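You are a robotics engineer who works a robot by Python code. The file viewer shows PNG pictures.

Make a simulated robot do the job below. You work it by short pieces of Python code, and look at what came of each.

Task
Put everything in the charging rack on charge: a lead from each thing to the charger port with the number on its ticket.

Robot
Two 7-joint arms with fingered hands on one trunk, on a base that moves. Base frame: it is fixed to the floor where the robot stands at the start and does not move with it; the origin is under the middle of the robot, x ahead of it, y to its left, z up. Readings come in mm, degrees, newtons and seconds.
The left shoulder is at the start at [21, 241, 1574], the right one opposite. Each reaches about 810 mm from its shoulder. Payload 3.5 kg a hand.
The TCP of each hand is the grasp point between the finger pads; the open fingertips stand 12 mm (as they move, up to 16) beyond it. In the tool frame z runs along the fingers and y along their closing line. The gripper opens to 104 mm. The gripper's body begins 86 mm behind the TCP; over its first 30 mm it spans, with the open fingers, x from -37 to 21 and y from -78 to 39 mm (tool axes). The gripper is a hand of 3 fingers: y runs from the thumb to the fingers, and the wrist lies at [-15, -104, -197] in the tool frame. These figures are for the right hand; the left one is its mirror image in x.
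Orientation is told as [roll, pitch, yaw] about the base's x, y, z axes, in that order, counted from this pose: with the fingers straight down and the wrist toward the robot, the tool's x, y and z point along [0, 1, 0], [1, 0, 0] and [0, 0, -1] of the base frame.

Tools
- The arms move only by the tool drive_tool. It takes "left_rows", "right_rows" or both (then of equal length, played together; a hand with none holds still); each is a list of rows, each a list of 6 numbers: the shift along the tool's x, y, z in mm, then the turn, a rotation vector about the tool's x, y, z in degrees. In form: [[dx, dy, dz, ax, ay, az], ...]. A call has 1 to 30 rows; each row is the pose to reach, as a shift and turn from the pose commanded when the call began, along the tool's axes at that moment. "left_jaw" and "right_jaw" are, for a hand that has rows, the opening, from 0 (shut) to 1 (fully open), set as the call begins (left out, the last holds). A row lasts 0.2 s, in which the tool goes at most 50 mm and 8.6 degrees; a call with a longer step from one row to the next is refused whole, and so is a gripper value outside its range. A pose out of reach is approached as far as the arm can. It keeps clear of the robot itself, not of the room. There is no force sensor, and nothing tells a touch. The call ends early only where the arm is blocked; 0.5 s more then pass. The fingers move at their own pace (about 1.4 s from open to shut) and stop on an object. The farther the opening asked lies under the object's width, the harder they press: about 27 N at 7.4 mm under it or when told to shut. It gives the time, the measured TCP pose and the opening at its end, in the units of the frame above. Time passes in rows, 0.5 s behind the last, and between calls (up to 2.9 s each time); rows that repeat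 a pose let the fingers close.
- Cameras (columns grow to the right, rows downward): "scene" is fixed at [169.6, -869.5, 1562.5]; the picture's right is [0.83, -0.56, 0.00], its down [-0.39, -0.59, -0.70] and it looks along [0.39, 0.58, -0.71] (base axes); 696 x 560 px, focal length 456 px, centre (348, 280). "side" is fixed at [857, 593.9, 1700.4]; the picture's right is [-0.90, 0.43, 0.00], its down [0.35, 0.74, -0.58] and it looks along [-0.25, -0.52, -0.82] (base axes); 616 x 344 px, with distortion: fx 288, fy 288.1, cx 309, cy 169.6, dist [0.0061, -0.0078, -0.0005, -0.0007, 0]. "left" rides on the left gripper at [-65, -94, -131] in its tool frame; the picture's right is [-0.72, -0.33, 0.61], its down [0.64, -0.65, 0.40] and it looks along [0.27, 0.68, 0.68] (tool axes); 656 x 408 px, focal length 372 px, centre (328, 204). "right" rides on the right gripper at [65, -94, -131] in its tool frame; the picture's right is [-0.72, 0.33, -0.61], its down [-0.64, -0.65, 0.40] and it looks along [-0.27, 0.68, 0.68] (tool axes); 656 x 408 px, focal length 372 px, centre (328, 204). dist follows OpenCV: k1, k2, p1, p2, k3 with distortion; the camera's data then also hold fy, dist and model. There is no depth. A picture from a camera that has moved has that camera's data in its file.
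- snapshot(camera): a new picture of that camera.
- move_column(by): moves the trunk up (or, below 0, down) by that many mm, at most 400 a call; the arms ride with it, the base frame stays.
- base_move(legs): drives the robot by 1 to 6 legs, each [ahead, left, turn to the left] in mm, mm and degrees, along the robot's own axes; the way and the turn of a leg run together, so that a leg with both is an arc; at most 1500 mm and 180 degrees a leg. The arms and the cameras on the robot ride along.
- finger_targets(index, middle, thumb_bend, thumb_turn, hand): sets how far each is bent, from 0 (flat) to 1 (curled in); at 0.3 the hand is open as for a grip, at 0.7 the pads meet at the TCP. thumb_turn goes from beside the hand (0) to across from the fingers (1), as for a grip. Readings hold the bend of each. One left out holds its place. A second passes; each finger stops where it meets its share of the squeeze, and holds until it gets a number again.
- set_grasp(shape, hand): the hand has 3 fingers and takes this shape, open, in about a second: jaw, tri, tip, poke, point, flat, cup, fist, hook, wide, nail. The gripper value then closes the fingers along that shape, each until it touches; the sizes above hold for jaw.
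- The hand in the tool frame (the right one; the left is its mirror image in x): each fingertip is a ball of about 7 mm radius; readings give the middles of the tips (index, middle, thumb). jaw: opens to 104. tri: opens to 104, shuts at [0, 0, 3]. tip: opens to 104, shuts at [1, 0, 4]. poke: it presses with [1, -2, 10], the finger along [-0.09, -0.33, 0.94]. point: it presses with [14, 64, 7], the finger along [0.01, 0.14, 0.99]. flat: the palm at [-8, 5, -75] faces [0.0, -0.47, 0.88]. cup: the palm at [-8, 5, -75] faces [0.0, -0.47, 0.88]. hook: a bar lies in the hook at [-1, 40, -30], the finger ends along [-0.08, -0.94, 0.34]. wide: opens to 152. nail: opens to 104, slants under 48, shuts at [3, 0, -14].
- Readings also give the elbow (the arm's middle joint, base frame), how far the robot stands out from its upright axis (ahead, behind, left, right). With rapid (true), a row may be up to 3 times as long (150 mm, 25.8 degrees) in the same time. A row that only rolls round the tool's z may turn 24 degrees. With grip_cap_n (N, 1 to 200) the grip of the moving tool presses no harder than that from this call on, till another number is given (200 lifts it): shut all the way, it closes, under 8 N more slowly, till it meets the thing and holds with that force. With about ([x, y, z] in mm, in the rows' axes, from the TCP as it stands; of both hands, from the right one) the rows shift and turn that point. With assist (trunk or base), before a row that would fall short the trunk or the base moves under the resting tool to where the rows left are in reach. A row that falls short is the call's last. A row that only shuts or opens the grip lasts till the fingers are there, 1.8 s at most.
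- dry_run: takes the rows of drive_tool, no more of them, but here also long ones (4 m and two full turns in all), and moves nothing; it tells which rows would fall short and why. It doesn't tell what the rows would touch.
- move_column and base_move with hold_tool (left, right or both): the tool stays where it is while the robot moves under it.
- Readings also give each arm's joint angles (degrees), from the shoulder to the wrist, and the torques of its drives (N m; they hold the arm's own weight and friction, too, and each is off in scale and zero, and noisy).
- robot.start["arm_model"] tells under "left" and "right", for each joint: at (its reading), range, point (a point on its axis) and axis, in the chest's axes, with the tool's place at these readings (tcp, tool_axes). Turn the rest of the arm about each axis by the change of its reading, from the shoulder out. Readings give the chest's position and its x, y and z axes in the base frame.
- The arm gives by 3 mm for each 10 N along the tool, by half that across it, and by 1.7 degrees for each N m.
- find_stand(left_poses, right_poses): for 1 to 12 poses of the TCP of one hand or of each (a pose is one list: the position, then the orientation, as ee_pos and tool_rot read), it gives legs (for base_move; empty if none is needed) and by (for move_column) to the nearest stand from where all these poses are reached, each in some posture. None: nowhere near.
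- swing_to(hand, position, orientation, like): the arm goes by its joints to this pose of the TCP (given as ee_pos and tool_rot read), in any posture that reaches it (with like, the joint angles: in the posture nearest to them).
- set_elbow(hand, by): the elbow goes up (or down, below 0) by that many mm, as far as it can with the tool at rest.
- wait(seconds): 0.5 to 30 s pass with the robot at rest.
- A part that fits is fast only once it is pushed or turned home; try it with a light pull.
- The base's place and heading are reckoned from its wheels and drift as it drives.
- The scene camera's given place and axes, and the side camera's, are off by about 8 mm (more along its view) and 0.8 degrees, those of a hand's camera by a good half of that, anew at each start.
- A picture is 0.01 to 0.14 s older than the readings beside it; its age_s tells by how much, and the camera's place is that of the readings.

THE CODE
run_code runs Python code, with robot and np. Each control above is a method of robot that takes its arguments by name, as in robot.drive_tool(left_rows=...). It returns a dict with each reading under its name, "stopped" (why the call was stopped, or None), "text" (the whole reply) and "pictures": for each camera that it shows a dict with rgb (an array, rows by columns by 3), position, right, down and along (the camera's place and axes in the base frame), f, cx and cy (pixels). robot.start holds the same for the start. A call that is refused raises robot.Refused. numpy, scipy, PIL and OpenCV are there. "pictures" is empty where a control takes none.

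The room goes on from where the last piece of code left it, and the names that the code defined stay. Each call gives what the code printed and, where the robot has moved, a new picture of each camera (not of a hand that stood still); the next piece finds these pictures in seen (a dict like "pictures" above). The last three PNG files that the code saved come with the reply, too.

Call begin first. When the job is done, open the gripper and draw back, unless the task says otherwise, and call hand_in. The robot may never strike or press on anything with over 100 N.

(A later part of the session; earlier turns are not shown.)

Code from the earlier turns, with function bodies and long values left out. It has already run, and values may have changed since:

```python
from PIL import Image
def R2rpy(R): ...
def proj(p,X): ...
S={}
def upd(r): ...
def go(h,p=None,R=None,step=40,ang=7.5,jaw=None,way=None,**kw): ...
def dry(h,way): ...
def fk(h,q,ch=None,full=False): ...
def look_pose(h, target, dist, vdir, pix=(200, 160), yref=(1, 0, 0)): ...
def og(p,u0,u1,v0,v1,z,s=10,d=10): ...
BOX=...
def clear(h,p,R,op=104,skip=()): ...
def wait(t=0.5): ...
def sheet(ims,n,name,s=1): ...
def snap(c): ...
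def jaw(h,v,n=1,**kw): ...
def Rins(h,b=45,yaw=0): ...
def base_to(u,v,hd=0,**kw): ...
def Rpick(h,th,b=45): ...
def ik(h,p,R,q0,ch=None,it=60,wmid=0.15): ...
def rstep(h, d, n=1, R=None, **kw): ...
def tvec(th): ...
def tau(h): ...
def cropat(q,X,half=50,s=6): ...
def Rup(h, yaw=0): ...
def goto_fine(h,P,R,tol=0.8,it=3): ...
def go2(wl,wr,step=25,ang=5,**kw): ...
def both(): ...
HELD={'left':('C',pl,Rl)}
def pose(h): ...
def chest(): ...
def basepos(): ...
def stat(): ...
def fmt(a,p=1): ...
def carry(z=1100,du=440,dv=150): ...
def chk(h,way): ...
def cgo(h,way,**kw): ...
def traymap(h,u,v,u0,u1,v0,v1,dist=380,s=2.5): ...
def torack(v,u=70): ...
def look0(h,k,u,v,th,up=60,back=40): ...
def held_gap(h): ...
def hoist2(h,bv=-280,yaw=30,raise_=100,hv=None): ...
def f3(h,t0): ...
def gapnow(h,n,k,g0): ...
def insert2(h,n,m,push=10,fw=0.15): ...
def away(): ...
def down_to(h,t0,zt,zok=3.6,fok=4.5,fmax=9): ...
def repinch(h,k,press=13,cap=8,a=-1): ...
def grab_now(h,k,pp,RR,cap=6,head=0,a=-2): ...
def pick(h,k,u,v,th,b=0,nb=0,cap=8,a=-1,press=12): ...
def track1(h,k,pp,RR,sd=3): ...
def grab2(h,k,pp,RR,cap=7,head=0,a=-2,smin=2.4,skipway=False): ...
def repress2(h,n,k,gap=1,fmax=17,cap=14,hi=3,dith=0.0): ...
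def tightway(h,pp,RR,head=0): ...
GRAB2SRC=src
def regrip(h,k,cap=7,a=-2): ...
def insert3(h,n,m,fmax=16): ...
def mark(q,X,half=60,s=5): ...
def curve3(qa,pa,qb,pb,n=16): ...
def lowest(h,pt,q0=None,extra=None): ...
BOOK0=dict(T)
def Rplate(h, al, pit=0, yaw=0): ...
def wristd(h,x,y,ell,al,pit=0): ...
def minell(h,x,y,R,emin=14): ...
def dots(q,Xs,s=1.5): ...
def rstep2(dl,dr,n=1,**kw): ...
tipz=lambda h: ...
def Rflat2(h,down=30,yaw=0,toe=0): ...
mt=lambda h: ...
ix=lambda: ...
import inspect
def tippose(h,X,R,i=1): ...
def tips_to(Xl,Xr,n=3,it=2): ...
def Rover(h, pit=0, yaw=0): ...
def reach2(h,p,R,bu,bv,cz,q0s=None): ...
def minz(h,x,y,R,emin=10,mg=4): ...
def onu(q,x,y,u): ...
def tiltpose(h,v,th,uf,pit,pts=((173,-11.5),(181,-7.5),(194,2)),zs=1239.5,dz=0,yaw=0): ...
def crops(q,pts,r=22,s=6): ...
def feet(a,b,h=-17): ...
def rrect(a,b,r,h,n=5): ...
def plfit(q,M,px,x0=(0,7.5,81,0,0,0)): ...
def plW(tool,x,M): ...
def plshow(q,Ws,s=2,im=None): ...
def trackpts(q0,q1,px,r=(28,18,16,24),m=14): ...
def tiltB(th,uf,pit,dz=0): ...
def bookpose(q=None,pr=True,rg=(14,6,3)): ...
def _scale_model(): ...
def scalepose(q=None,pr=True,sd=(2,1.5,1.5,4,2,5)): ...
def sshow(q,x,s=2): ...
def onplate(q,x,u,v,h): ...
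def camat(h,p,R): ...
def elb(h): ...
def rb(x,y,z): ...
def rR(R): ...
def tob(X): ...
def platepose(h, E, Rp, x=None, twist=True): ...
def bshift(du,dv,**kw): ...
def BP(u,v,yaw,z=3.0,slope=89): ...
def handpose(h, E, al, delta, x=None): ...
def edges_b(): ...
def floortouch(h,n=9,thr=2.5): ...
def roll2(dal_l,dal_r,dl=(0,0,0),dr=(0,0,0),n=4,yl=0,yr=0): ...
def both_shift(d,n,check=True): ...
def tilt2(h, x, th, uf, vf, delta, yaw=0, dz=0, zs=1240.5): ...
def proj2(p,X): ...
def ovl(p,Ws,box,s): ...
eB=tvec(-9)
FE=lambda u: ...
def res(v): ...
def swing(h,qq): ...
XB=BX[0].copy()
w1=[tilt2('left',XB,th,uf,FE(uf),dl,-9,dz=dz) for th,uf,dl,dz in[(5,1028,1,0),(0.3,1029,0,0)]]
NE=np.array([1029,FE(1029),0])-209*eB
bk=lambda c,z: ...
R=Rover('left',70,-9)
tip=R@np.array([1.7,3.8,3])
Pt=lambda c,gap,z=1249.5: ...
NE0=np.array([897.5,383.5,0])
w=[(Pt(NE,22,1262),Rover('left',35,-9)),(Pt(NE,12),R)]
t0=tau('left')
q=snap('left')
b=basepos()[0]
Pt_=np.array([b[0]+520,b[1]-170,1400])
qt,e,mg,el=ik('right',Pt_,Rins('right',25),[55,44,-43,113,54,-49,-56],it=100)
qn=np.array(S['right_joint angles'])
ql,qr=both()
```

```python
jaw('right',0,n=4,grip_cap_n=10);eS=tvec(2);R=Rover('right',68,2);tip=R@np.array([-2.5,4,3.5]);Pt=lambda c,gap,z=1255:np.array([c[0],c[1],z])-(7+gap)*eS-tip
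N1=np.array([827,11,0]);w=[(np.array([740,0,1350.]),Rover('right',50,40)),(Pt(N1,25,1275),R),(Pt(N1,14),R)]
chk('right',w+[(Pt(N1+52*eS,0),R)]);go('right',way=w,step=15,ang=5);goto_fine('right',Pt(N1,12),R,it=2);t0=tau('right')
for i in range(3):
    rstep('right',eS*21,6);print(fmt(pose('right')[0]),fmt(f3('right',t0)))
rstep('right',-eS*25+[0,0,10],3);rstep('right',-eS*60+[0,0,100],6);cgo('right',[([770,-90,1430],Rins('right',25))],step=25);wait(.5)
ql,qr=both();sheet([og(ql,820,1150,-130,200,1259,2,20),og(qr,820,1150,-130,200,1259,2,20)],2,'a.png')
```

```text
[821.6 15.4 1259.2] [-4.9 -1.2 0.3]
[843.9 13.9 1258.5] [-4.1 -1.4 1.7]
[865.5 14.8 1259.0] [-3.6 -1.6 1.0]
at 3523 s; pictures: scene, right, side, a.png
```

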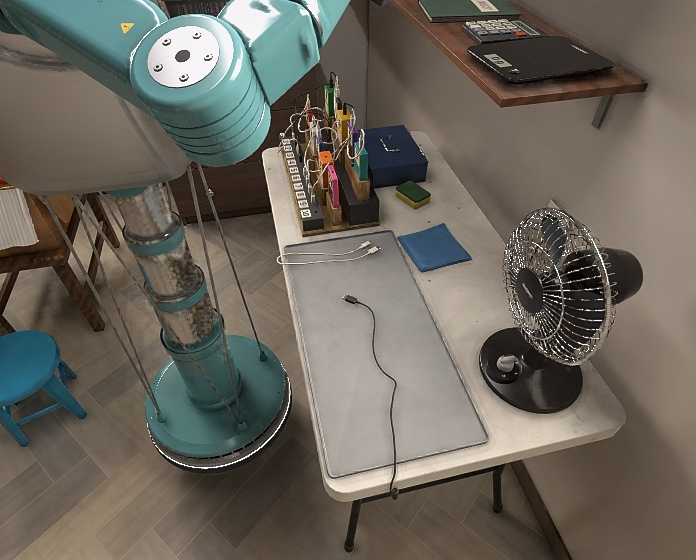

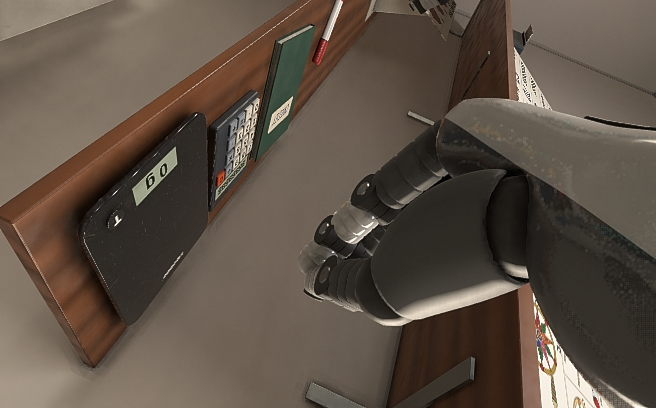

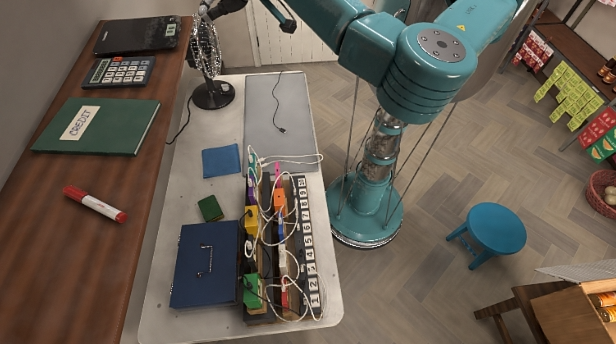

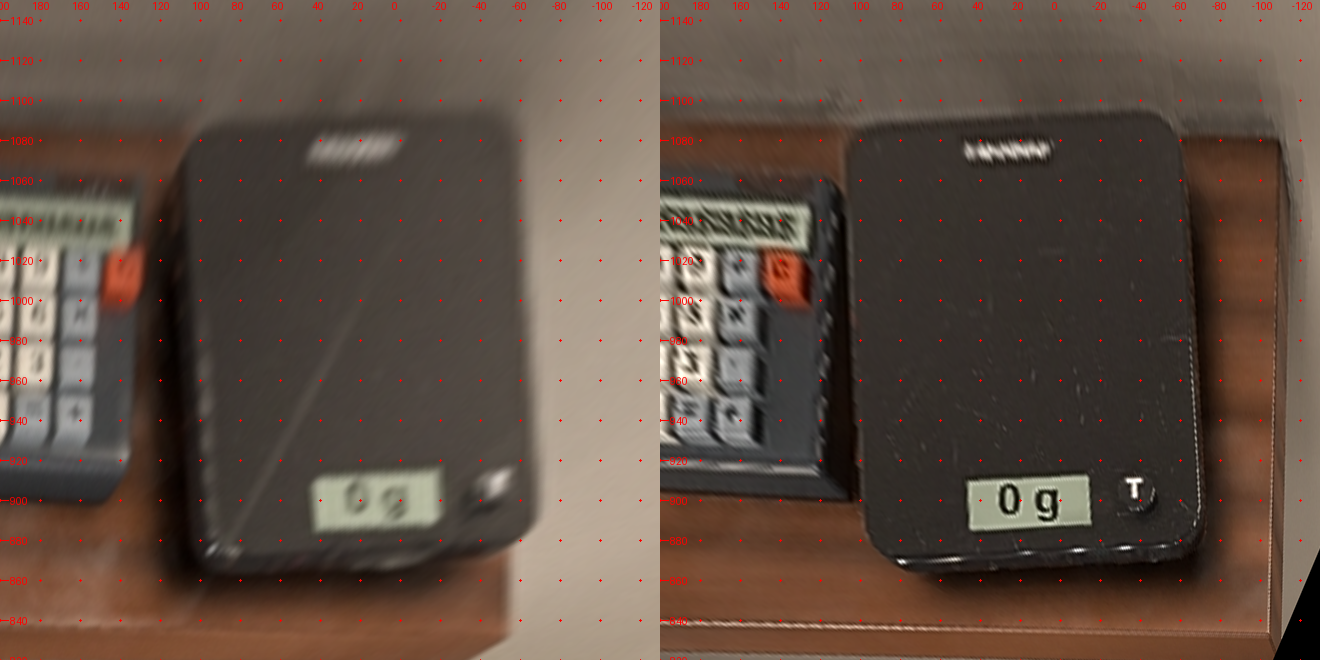

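```python
base_to(70,120)
for h in('left','right'): upd(robot.set_grasp(shape='tip',hand=h));jaw(h,0.3,n=1,grip_cap_n=200)
b=basepos()[0];go2([([b[0]+470,b[1]+150,1330],Rins('left'))],[([b[0]+470,b[1]-150,1330],Rins('right'))],step=25)
upd(robot.move_column(by=1262-chest()[0][2]));a,b_=carry();go2([a],[b_],step=25);stat()
torack(420);stat();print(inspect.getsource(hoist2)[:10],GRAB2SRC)
```

```text
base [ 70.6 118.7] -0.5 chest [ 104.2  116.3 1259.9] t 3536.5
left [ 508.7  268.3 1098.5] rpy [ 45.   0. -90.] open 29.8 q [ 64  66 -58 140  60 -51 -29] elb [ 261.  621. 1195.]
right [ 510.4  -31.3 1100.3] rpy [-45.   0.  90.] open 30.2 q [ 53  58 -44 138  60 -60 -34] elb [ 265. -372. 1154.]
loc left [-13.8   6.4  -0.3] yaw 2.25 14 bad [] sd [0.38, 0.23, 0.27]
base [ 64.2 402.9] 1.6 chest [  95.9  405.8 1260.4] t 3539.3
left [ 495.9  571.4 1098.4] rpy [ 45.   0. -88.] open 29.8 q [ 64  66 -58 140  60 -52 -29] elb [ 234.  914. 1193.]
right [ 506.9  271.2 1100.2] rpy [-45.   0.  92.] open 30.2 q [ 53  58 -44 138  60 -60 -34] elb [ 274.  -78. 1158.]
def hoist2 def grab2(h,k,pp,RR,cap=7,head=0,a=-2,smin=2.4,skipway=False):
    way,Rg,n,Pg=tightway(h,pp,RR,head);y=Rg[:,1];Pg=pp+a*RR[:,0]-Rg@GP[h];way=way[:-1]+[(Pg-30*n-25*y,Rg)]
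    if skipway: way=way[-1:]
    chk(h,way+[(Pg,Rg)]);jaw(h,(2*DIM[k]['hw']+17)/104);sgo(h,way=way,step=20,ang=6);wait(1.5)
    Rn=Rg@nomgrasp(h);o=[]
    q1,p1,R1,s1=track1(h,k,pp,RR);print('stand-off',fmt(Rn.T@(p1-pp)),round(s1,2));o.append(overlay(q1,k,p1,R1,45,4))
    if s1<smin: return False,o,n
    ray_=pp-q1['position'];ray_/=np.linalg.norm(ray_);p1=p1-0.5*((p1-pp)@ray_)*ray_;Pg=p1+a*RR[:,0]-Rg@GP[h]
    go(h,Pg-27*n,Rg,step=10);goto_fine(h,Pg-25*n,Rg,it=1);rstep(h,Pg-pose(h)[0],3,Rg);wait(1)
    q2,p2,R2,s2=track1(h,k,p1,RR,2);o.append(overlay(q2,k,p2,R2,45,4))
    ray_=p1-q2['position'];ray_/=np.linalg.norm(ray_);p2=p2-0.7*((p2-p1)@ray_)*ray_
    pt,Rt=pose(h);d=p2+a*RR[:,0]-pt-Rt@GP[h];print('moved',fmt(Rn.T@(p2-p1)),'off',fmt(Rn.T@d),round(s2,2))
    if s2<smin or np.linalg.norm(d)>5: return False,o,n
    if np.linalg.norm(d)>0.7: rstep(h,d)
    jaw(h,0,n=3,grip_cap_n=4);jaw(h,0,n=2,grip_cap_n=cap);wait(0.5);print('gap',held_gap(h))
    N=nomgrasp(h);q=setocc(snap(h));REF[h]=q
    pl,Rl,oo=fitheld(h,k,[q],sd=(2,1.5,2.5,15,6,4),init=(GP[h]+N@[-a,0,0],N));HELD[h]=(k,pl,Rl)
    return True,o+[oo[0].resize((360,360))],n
at 3539 s; pictures: scene, right, left, side
```

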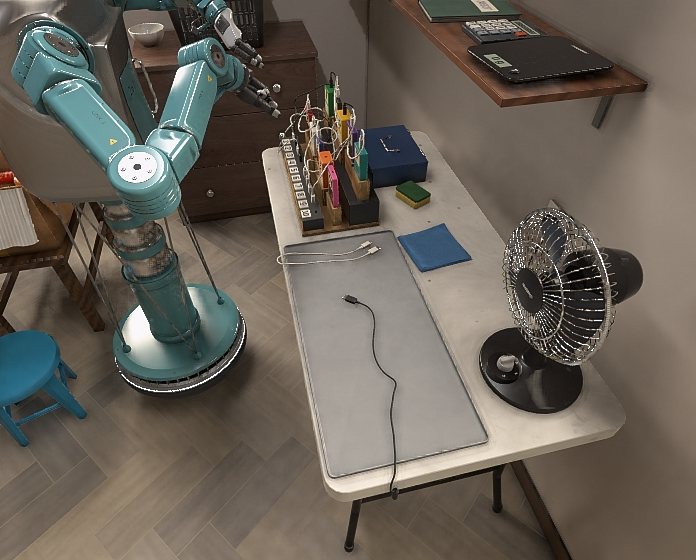

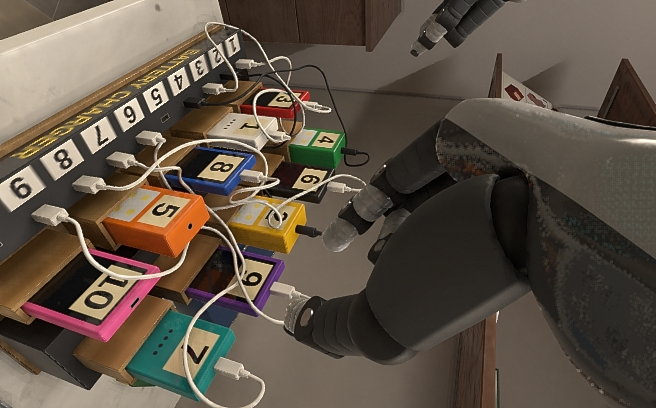

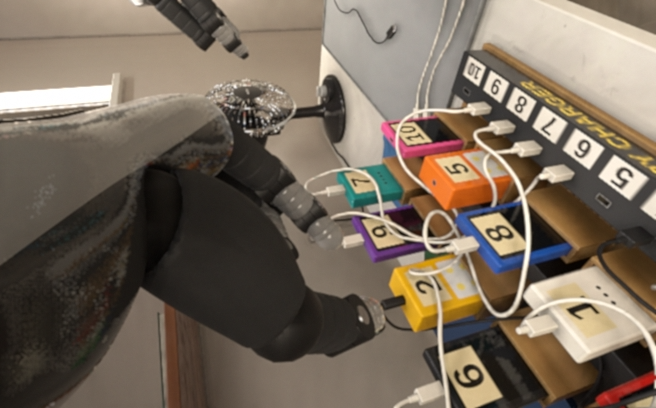

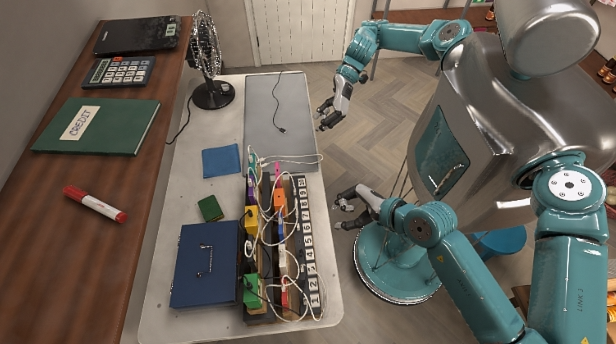

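```python
base_to(70,400,0);base_to(70,0);base_to(150,-20)
q,im=traymap('right',640,-20,520,780,-200,200);im.save('a.png');stat()
```

```text
base [153.5 -20.2] -0.2 chest [ 183.7  -19.3 1261. ] t 3548.0
left [ 587.5  133.8 1098.3] rpy [ 45.   0. -90.] open 29.8 q [ 64  66 -58 140  60 -51 -29] elb [ 340.  484. 1195.]
right [ 609.9 -114.5  963.9] rpy [ 0. 13. 18.] open 30.4 q [  49   22  -47  109   36 -100   37] elb [ 416. -357. 1067.]
at 3548 s; pictures: scene, right, left, side, a.png
```

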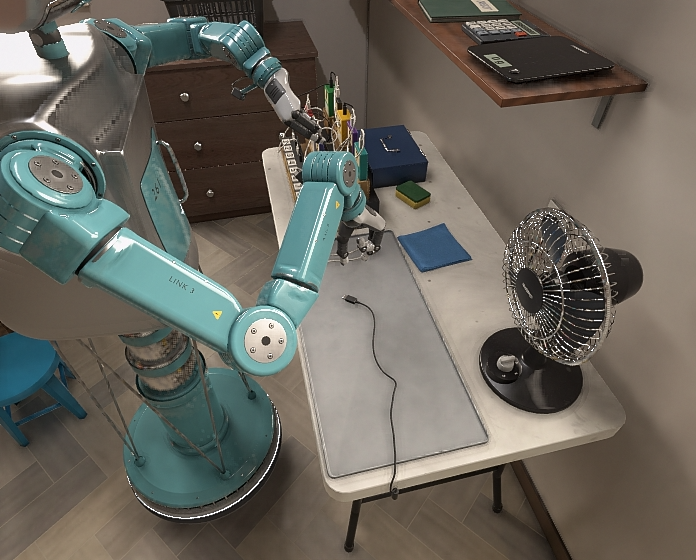

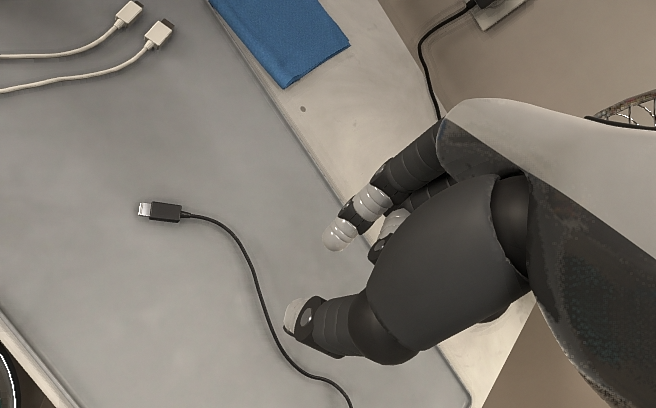

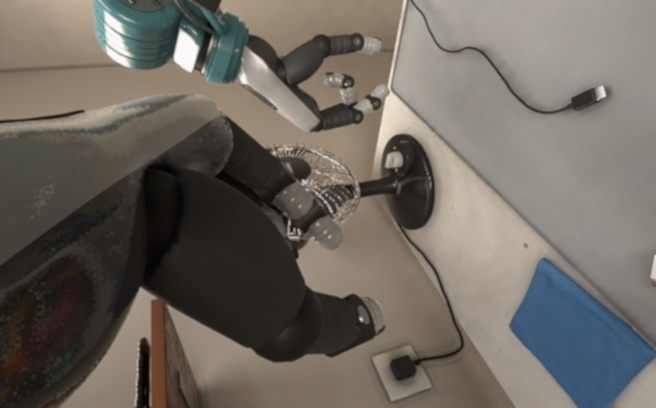

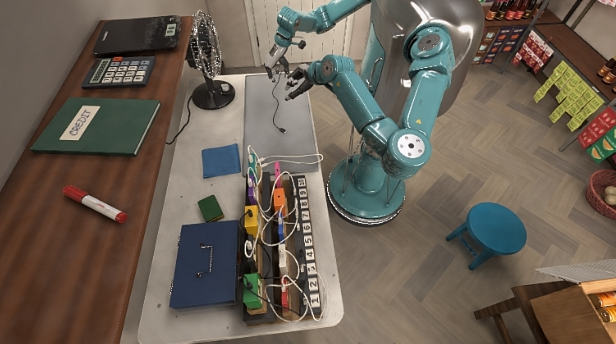

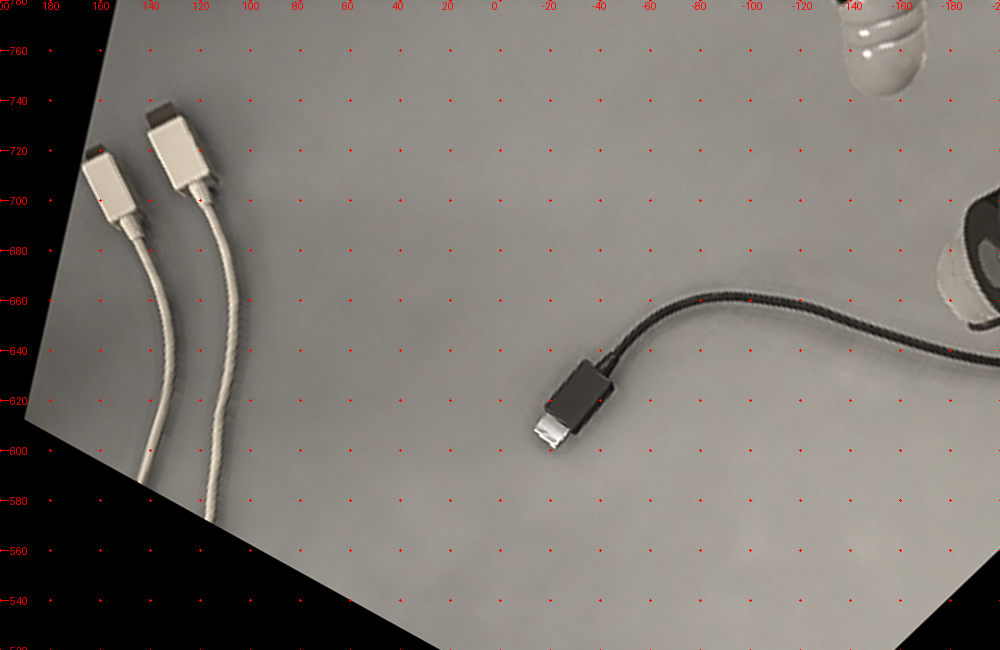

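```python
base_to(150,-330);XR=np.array([625,-470,725.])
W=[]
for vd,yr in(([0.75,0.35,-0.55],(0,1,0.0)),([0.1,0.75,-0.6],(-0.3,1,0.5))):
    p,R=look_pose('right',XR,230,vd,(190,170),yr);print(fmt(p),R2rpy(R).round(),clear('right',p,R,30),dry('right',[(p,R)]).split('\n')[0])
```

```text
[609.4 -490.5 825.7] [-58.   9.  78.] (63.8, 'table') every row is in reach
[683.0 -515.2 798.4] [-22. -13. 102.] (52.7, 'table') every row is in reach
at 3550 s; pictures: scene, right, left, side
```

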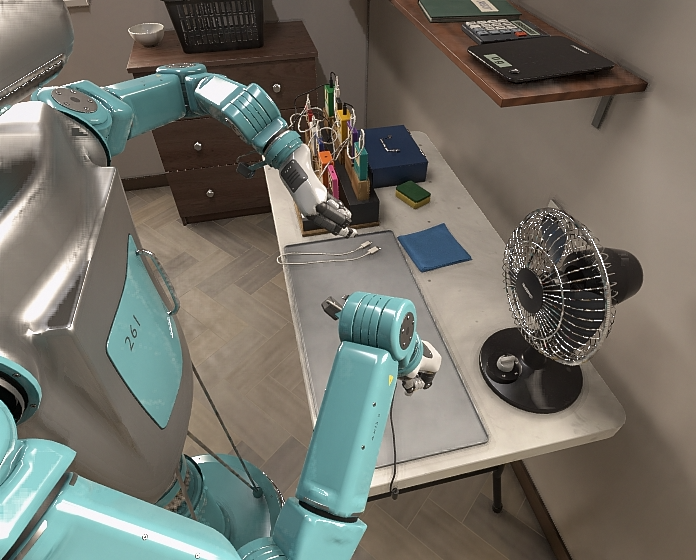

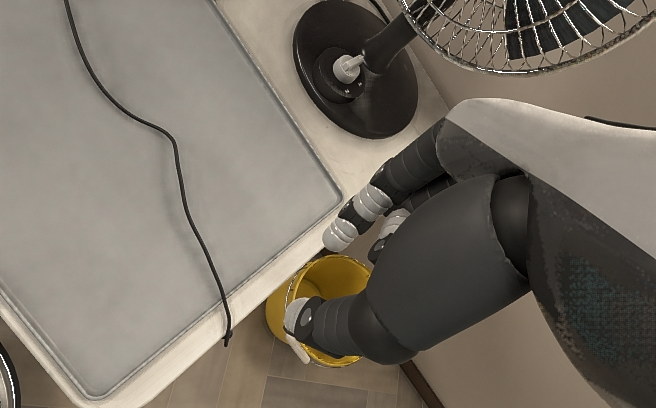

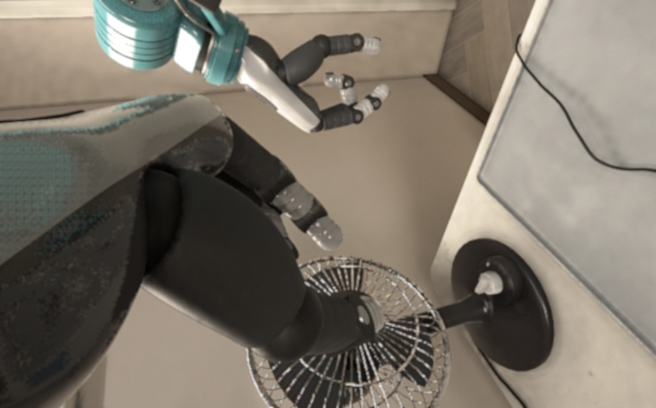

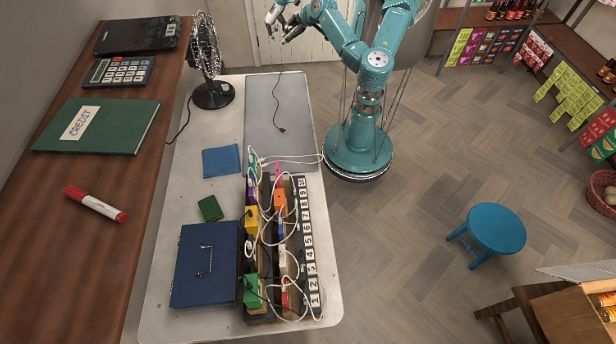

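```python
for vd,yr in(([0.75,0.35,-0.55],(0,1,0.0)),([0.1,0.75,-0.6],(-0.3,1,0.5))):
    p,R=look_pose('right',XR,230,vd,(190,170),yr);cgo('right',[(p+[0,-10,15],R)],step=20);wait(.5);W.append(snap('right'));print(elb('right'))
sheet([cropat(q,XR,70,5) for q in W],2,'a.png');print([proj(q,XR) for q in W])
```

```text
[ 303.4 -775.4 1070. ]
[ 452.4 -693.3 1169.1]
[array([182. , 147.6]), array([180.2, 172. ])]
at 3556 s; pictures: scene, right, side, a.png
```

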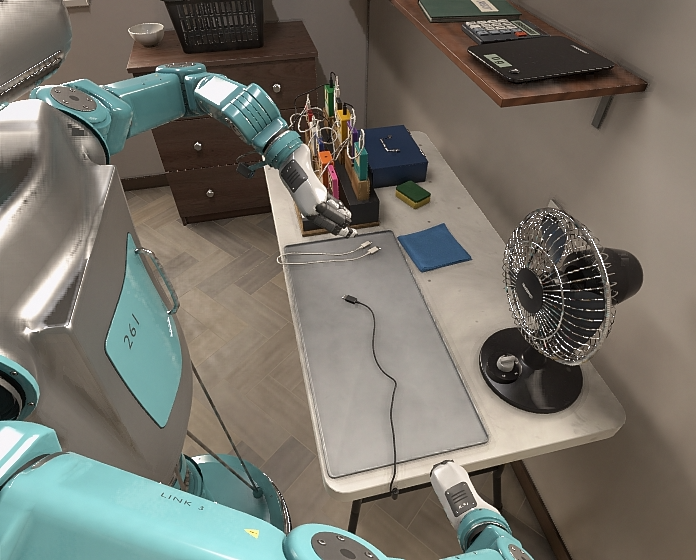

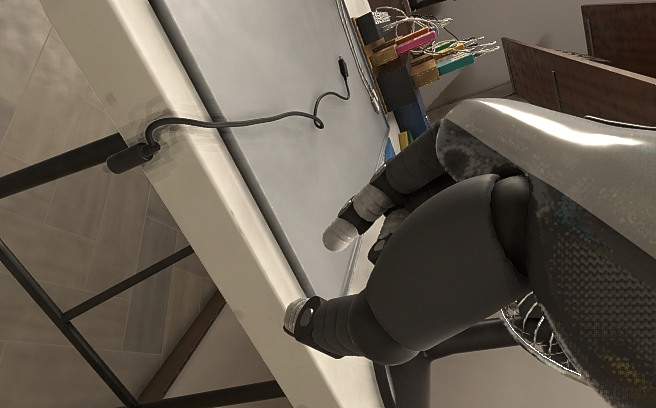

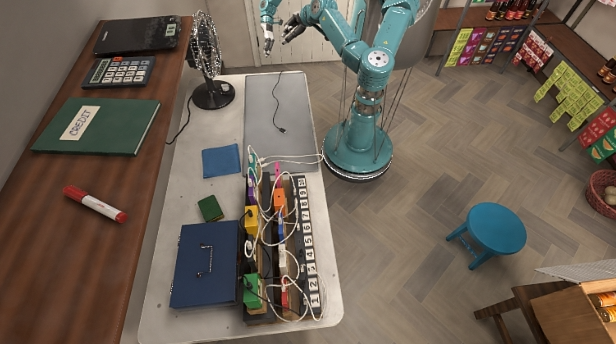

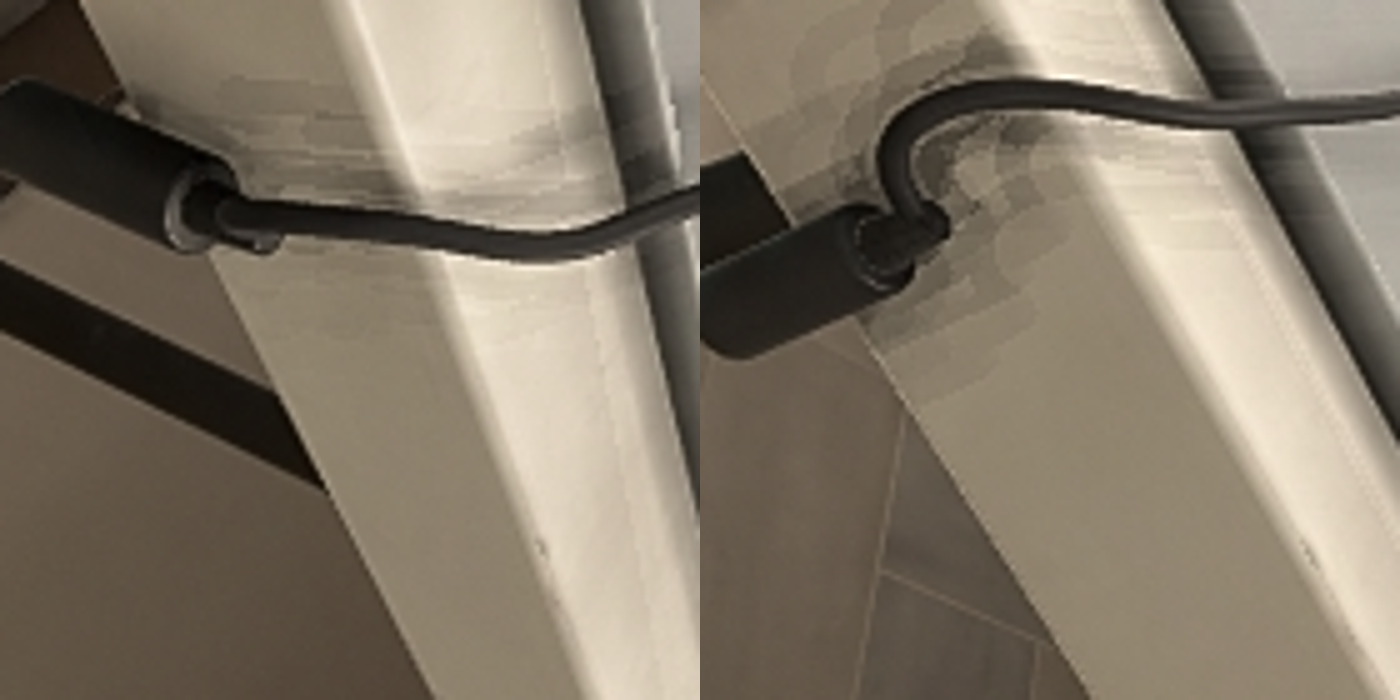

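```python
import inspect
print(BOX)
print(pose('right')[0],R2rpy(pose('right')[1]),S['right_joints'] if 'right_joints' in S else [k for k in S])
print(pose('left')[0],basepos(),chest()[0] if isinstance(chest(),tuple) else chest())
print(elb('left'),elb('right'))
```

```text
[('table', [490, -460, 0], [1100, 745, 747]), ('charger', [560, 245, 0], [620, 710, 800]), ('front', [635, 245, 0], [685, 710, 915]), ('back', [705, 245, 0], [765, 710, 985]), ('fan', [845, -470, 0], [1100, -130, 1160]), ('cash', [760, 400, 0], [1000, 720, 850]), ('wall', [1130, -2000, 0], [1400, 2000, 2500]), ('shelf2', [857, -100, 1572], [1140, 1100, 1800]), ('shelf', [860, -100, 1212], [1140, 1100, 1240])]
[ 682.5 -524.5  813.3] [-22.7 -13.  102.2] ['stopped', 'time', 'left_ee_pos', 'left_tool_rot', 'left_opening', 'left_shape', 'left_bend', 'left_fingertips', 'left_joint angles', 'left_joint torques', 'left_elbow', 'right_ee_pos', 'right_tool_rot', 'right_opening', 'right_shape', 'right_bend', 'right_fingertips', 'right_joint angles', 'right_joint torques', 'right_elbow', 'trunk travel left (down, up)', 'robot x, y, heading', 'stands out', 'chest position', 'chest axes', 'arm_model', 'left hand out of reach, approached as far as the arm can', 'taken', "left joints allow a turn about the tool's z of", "right joints allow a turn about the tool's z of", 'right hand out of reach, approached as far as the arm can', 'the left hand was carried 36.0 mm aside', 'the right hand was carried 36.0 mm aside', 'the left hand was carried 11.0 mm aside', 'stopped in row 1 (left hand)', 'cut short']
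[ 584.8 -173.2 1098.3] (array([ 147.6, -323.2]), -0.5303394643132435) [ 179.1 -323.2 1263.5]
[ 338.5  180.5 1199.4] [ 452.4 -693.3 1169.1]
at 3556 s; pictures: none, as the robot has not moved
```

```python
p,R=pose('right')
cgo('right',[(p+[0,0,90],R),([640,-500,1020],Rpick('right',70,20)),([600,-480,1080],Rins('right'))],step=30)
base_to(150,0)
print(basepos(),pose('left')[0],pose('right')[0],elb('left'),elb('right'))
q,im=traymap('right',660,20,520,800,-160,220)
im.save('a.png') if hasattr(im,'save') else print(type(im))
```

```text
(array([145.7,  -5.2]), -0.8303394643132442) [ 588.3  146.2 1098.7] [ 604.8 -160.5 1077.9] [ 343.8  498.5 1192. ] [ 355.8 -497.4 1318.2]
go err right 4.1 0.2
at 3571 s; pictures: scene, right, left, side, a.png
```

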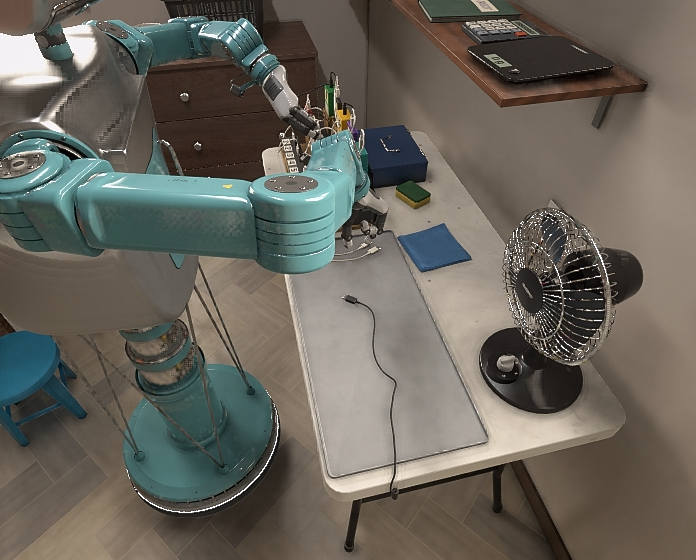

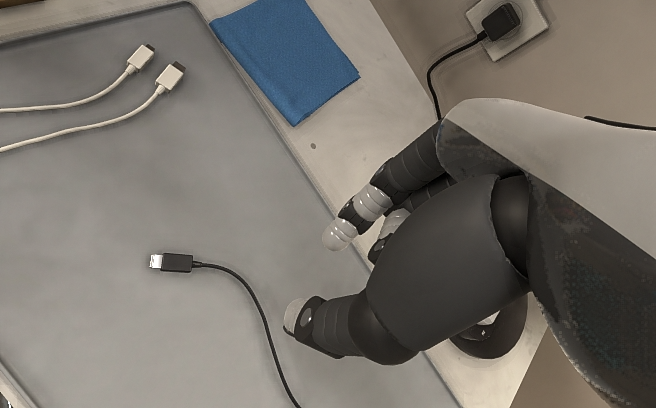

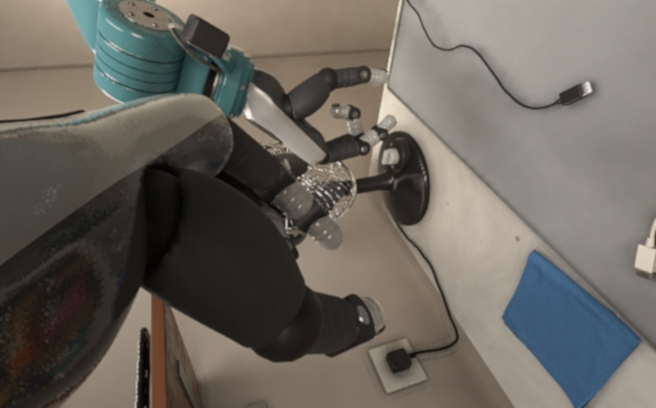

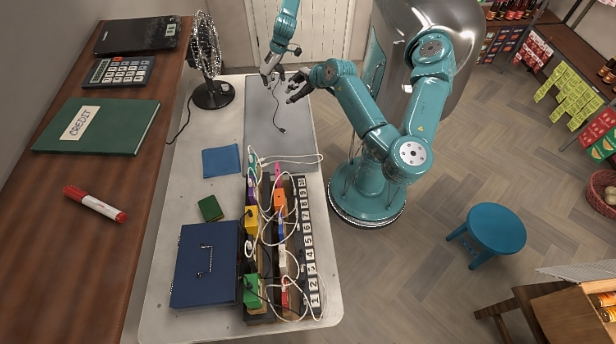

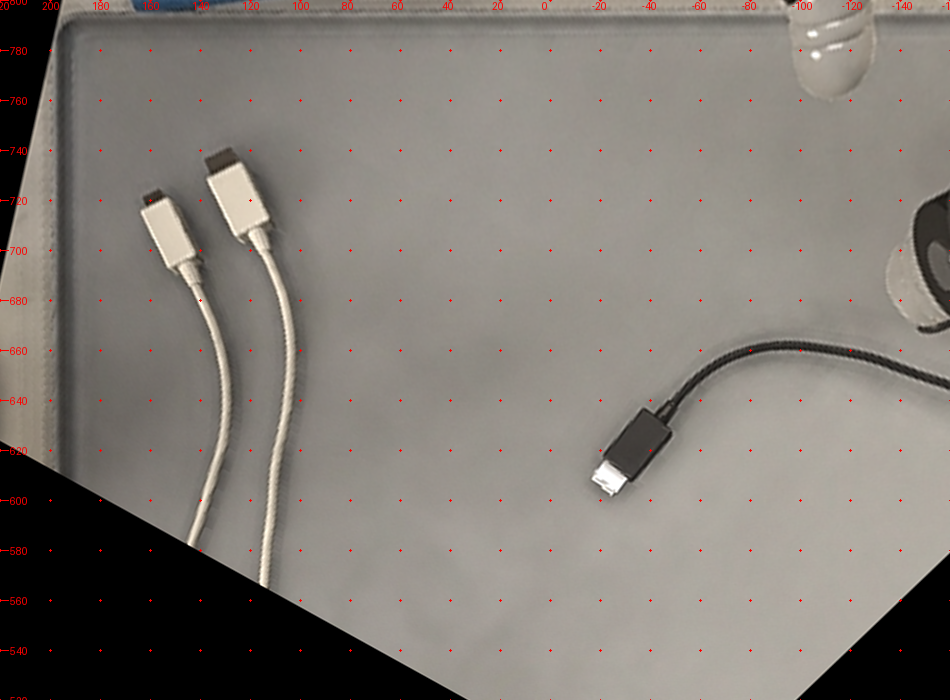

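```python
R=Rpick('right',144,0)
print(dry('right',[([650,-60,860],R),([622,-35,748],R)])[:300])
print(np.round(S['right_joint angles']),pose('right')[0])
cgo('right',[([650,-70,900],R)],step=30)
u,v,th,im=look0('right','A',622,-35,144,up=35,back=32);im.save('a.png');print(u,v,th,elb('right'))
```

```text
every row is in reach
right fingertips at the last pose, as now bent (base frame): [[527.0, -315.0, 743.0], [508.0, -334.0, 794.0], [486.0, -334.0, 744.0]]
[  98.   26. -106.  102.   67.  -63.   65.] [628.3 -73.  966.3]
plug [623.1 -34.6 747.9] 139.6 4.44 0.33 141
623.1150325117072 -34.61424308658486 139.63960317291586 [ 468.7 -331.8 1144.9]
at 3575 s; pictures: scene, right, side, a.png
```

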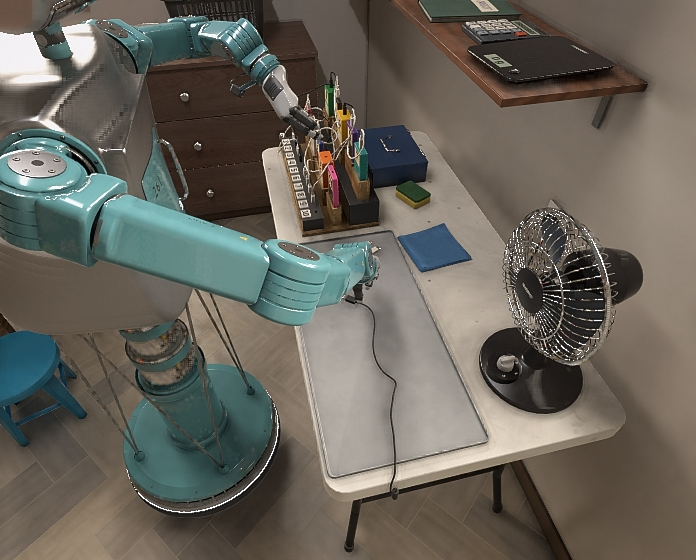

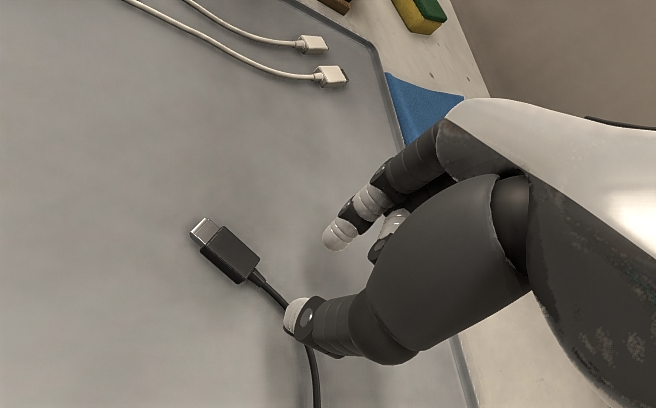

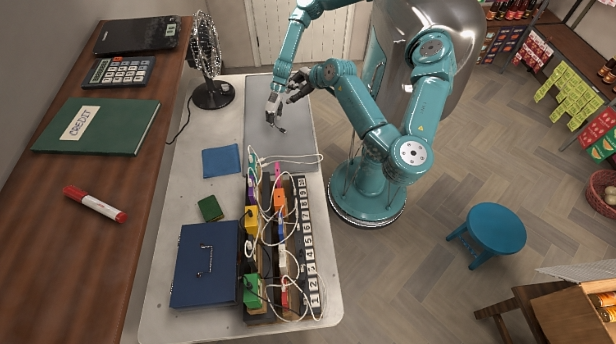

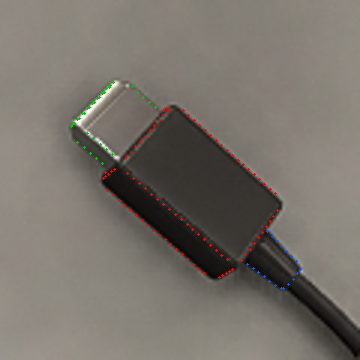

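```python
o=pick('right','A',u,v,th%360,nb=0);sheet(o,3,'a.png')
```

```text
plug [623.2 -35.  747.9] 139.5 4.25 0.32 130
plug [623.5 -33.9 747.9] 139.6 4.32 0.33 119
down 6.7:-0 5.7:-0 3.9:0 3.3:1 1.8:1 1.7:5 2.3:6 4.3:9 4.7:11 4.4:12 4.4:13
at [0.5 0.2 4.4]
gap 16.3 [[0.8, 13.3, 2.1], [-9.7, -2.0, -59.2], [-0.2, -13.6, 2.3]]
held right offs(a,w,n) [-0.2  0.7  4.1] rot [-1.3  1.5 -0.4] 3.74 0.38 66 [0.3 0.6 0.8 2.  1.4 1. ]
at 3590 s; pictures: scene, right, side, a.png
```

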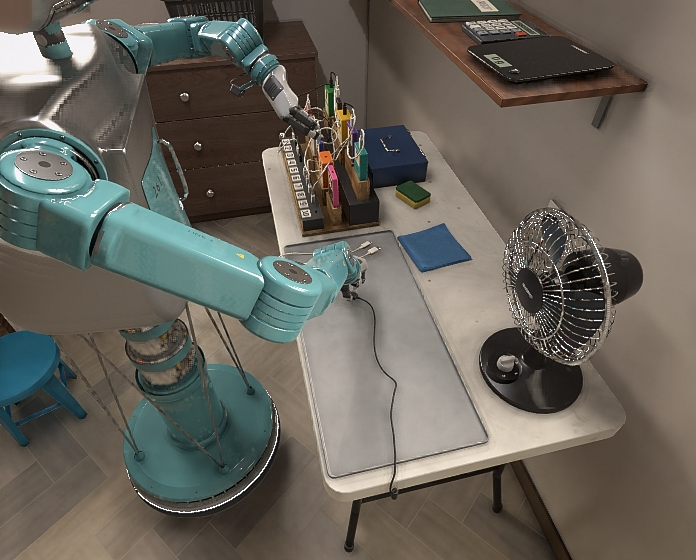

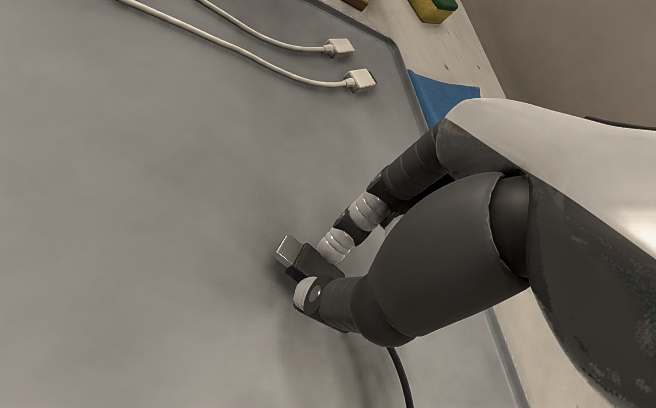

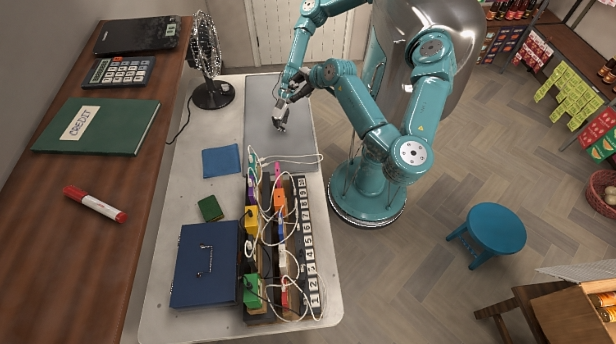

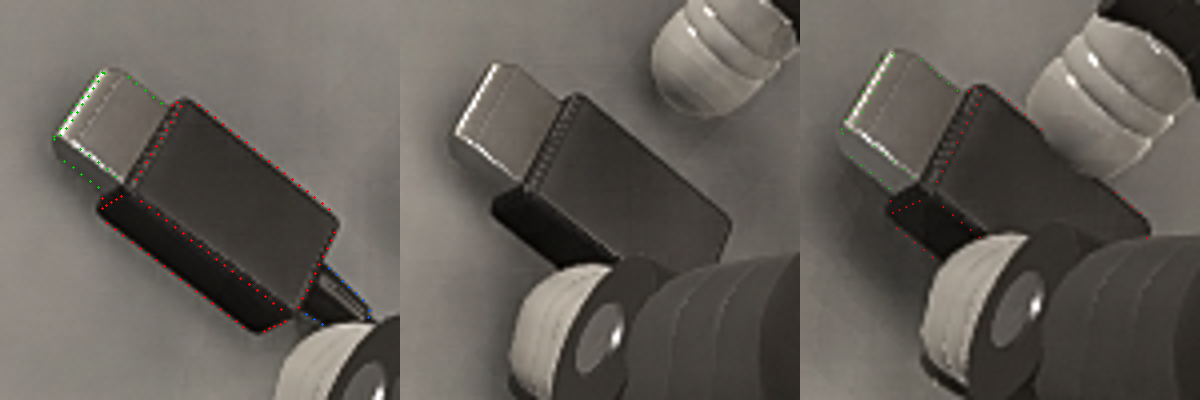

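```python
h='right';p,R=pose(h);uu=basepos()[0][0]+515;Ru=Rup(h,-30)
cgo(h,[(p+[0,0,60],R),([(p[0]+uu)/2,p[1],900],Rpick(h,115,12))],step=18,skip=('table',));print('gap',held_gap(h))
o=[Image.fromarray(robot.snapshot(camera='scene')['pictures']['scene']['rgb']).crop((320,400,480,540)).resize((480,420),Image.BICUBIC)]
cgo(h,[([(p[0]+uu)/2+8,-34,990],Rpick(h,88,41))],step=10,ang=4);print('gap',held_gap(h));wait(.5)
o.append(Image.fromarray(robot.snapshot(camera='scene')['pictures']['scene']['rgb']).crop((320,400,480,540)).resize((480,420),Image.BICUBIC))
sheet(o,2,'a.png')
```

```text
go err right 4.0 0.5
gap 15.4
go err right 3.5 0.4
gap 15.4
at 3595 s; pictures: scene, right, side, a.png
```

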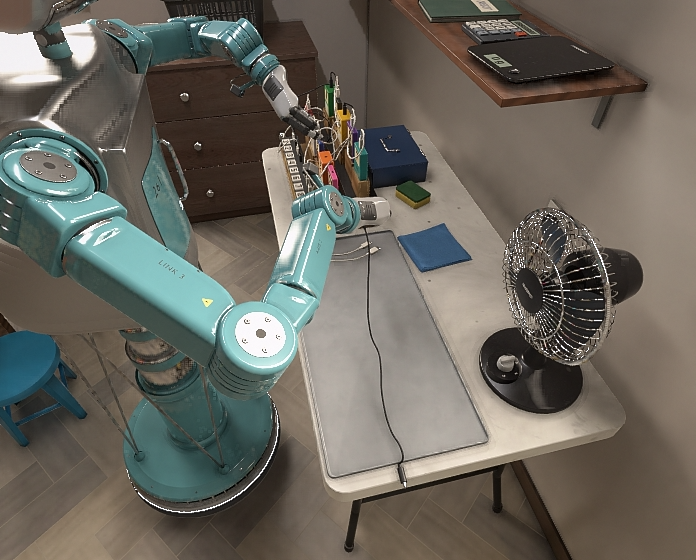

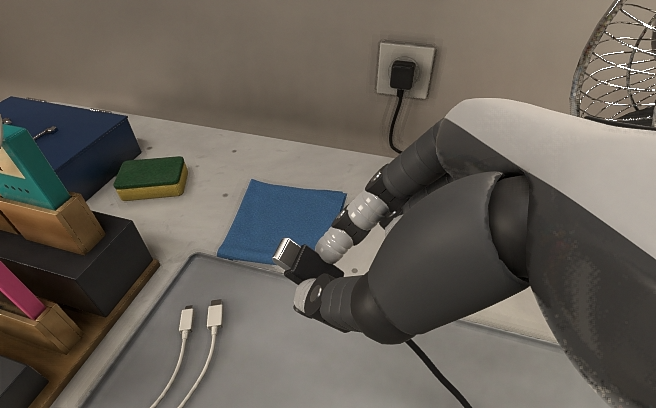

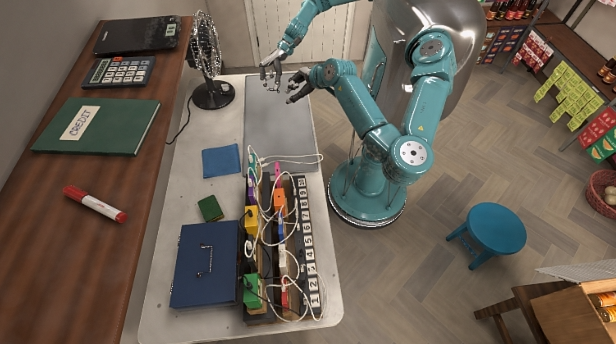

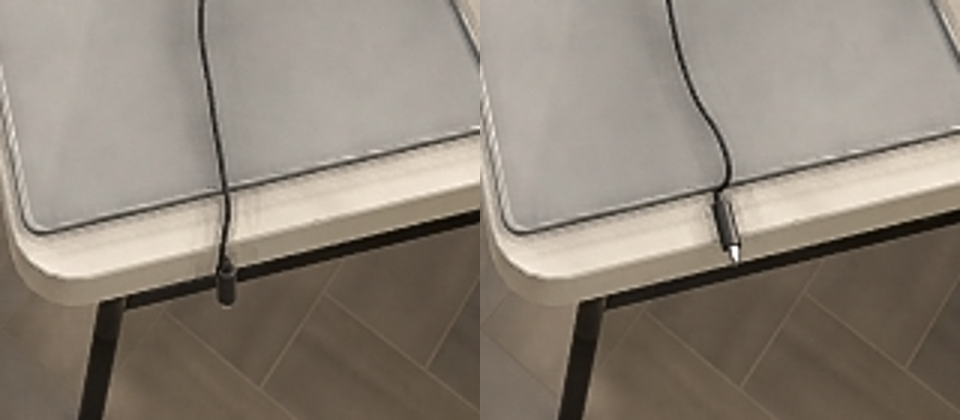

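```python
sc=lambda:Image.fromarray(robot.snapshot(camera='scene')['pictures']['scene']['rgb']).crop((300,330,500,520)).resize((400,380),Image.BICUBIC)
cgo(h,[([uu,-34,1080],Rpick(h,60,70))],step=10,ang=4);print('gap',held_gap(h));o=[sc()]
cgo(h,[([uu,-34,1220],Ru)],step=12,ang=4);print('gap',held_gap(h));o.append(sc())
if held_gap(h)>10:
    cgo(h,[([uu,-34,1460],Ru)],step=14,ang=4);print('gap',held_gap(h));wait(2);o.append(sc())
sheet(o,3,'a.png');print(pose('right')[0],chest()[0])
```

```text
gap 14.9
gap 14.9
gap 0.3
[ 661.5  -36.4 1458.4] [ 184.7   -4.6 1254.1]
at 3608 s; pictures: scene, right, side, a.png
```

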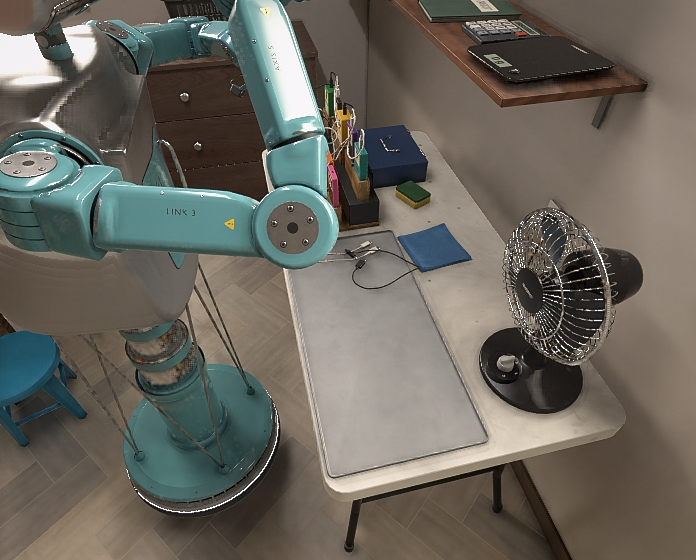

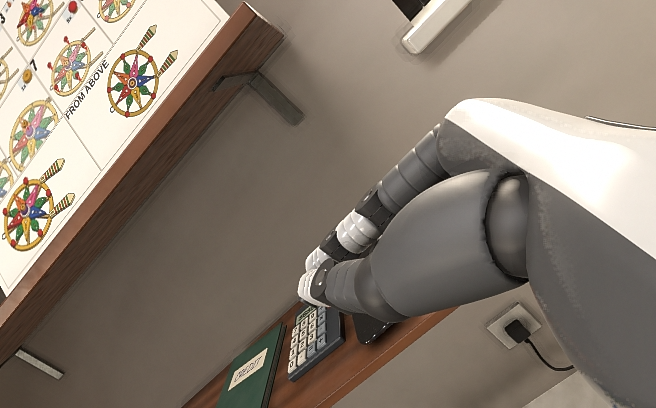

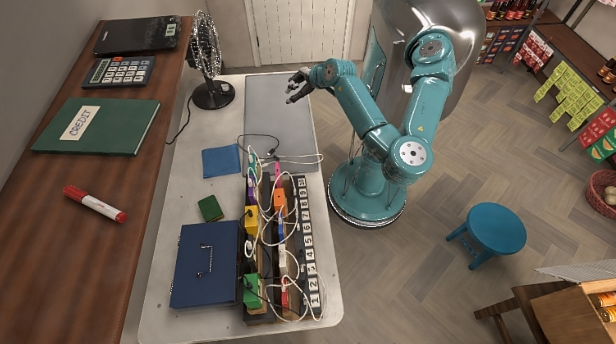

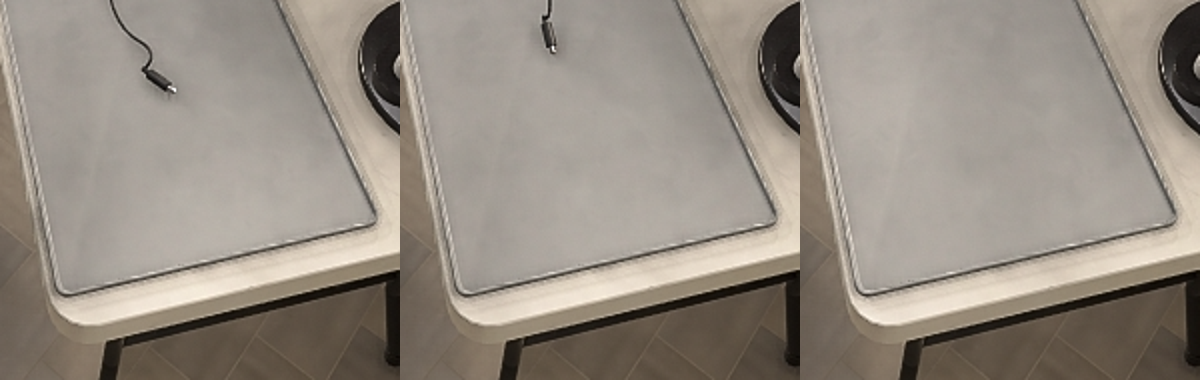

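```python
jaw('right',0.3,grip_cap_n=200);HELD['right']=None
cgo('right',[([661,-60,1220],Ru),([650,-70,1080],Rpick('right',70,45))],step=35)
q,im=traymap('right',700,100,520,900,-80,260)
im.save('a.png')
```

```text
go err right 3.3 0.4
at 3617 s; pictures: scene, right, side, a.png
```

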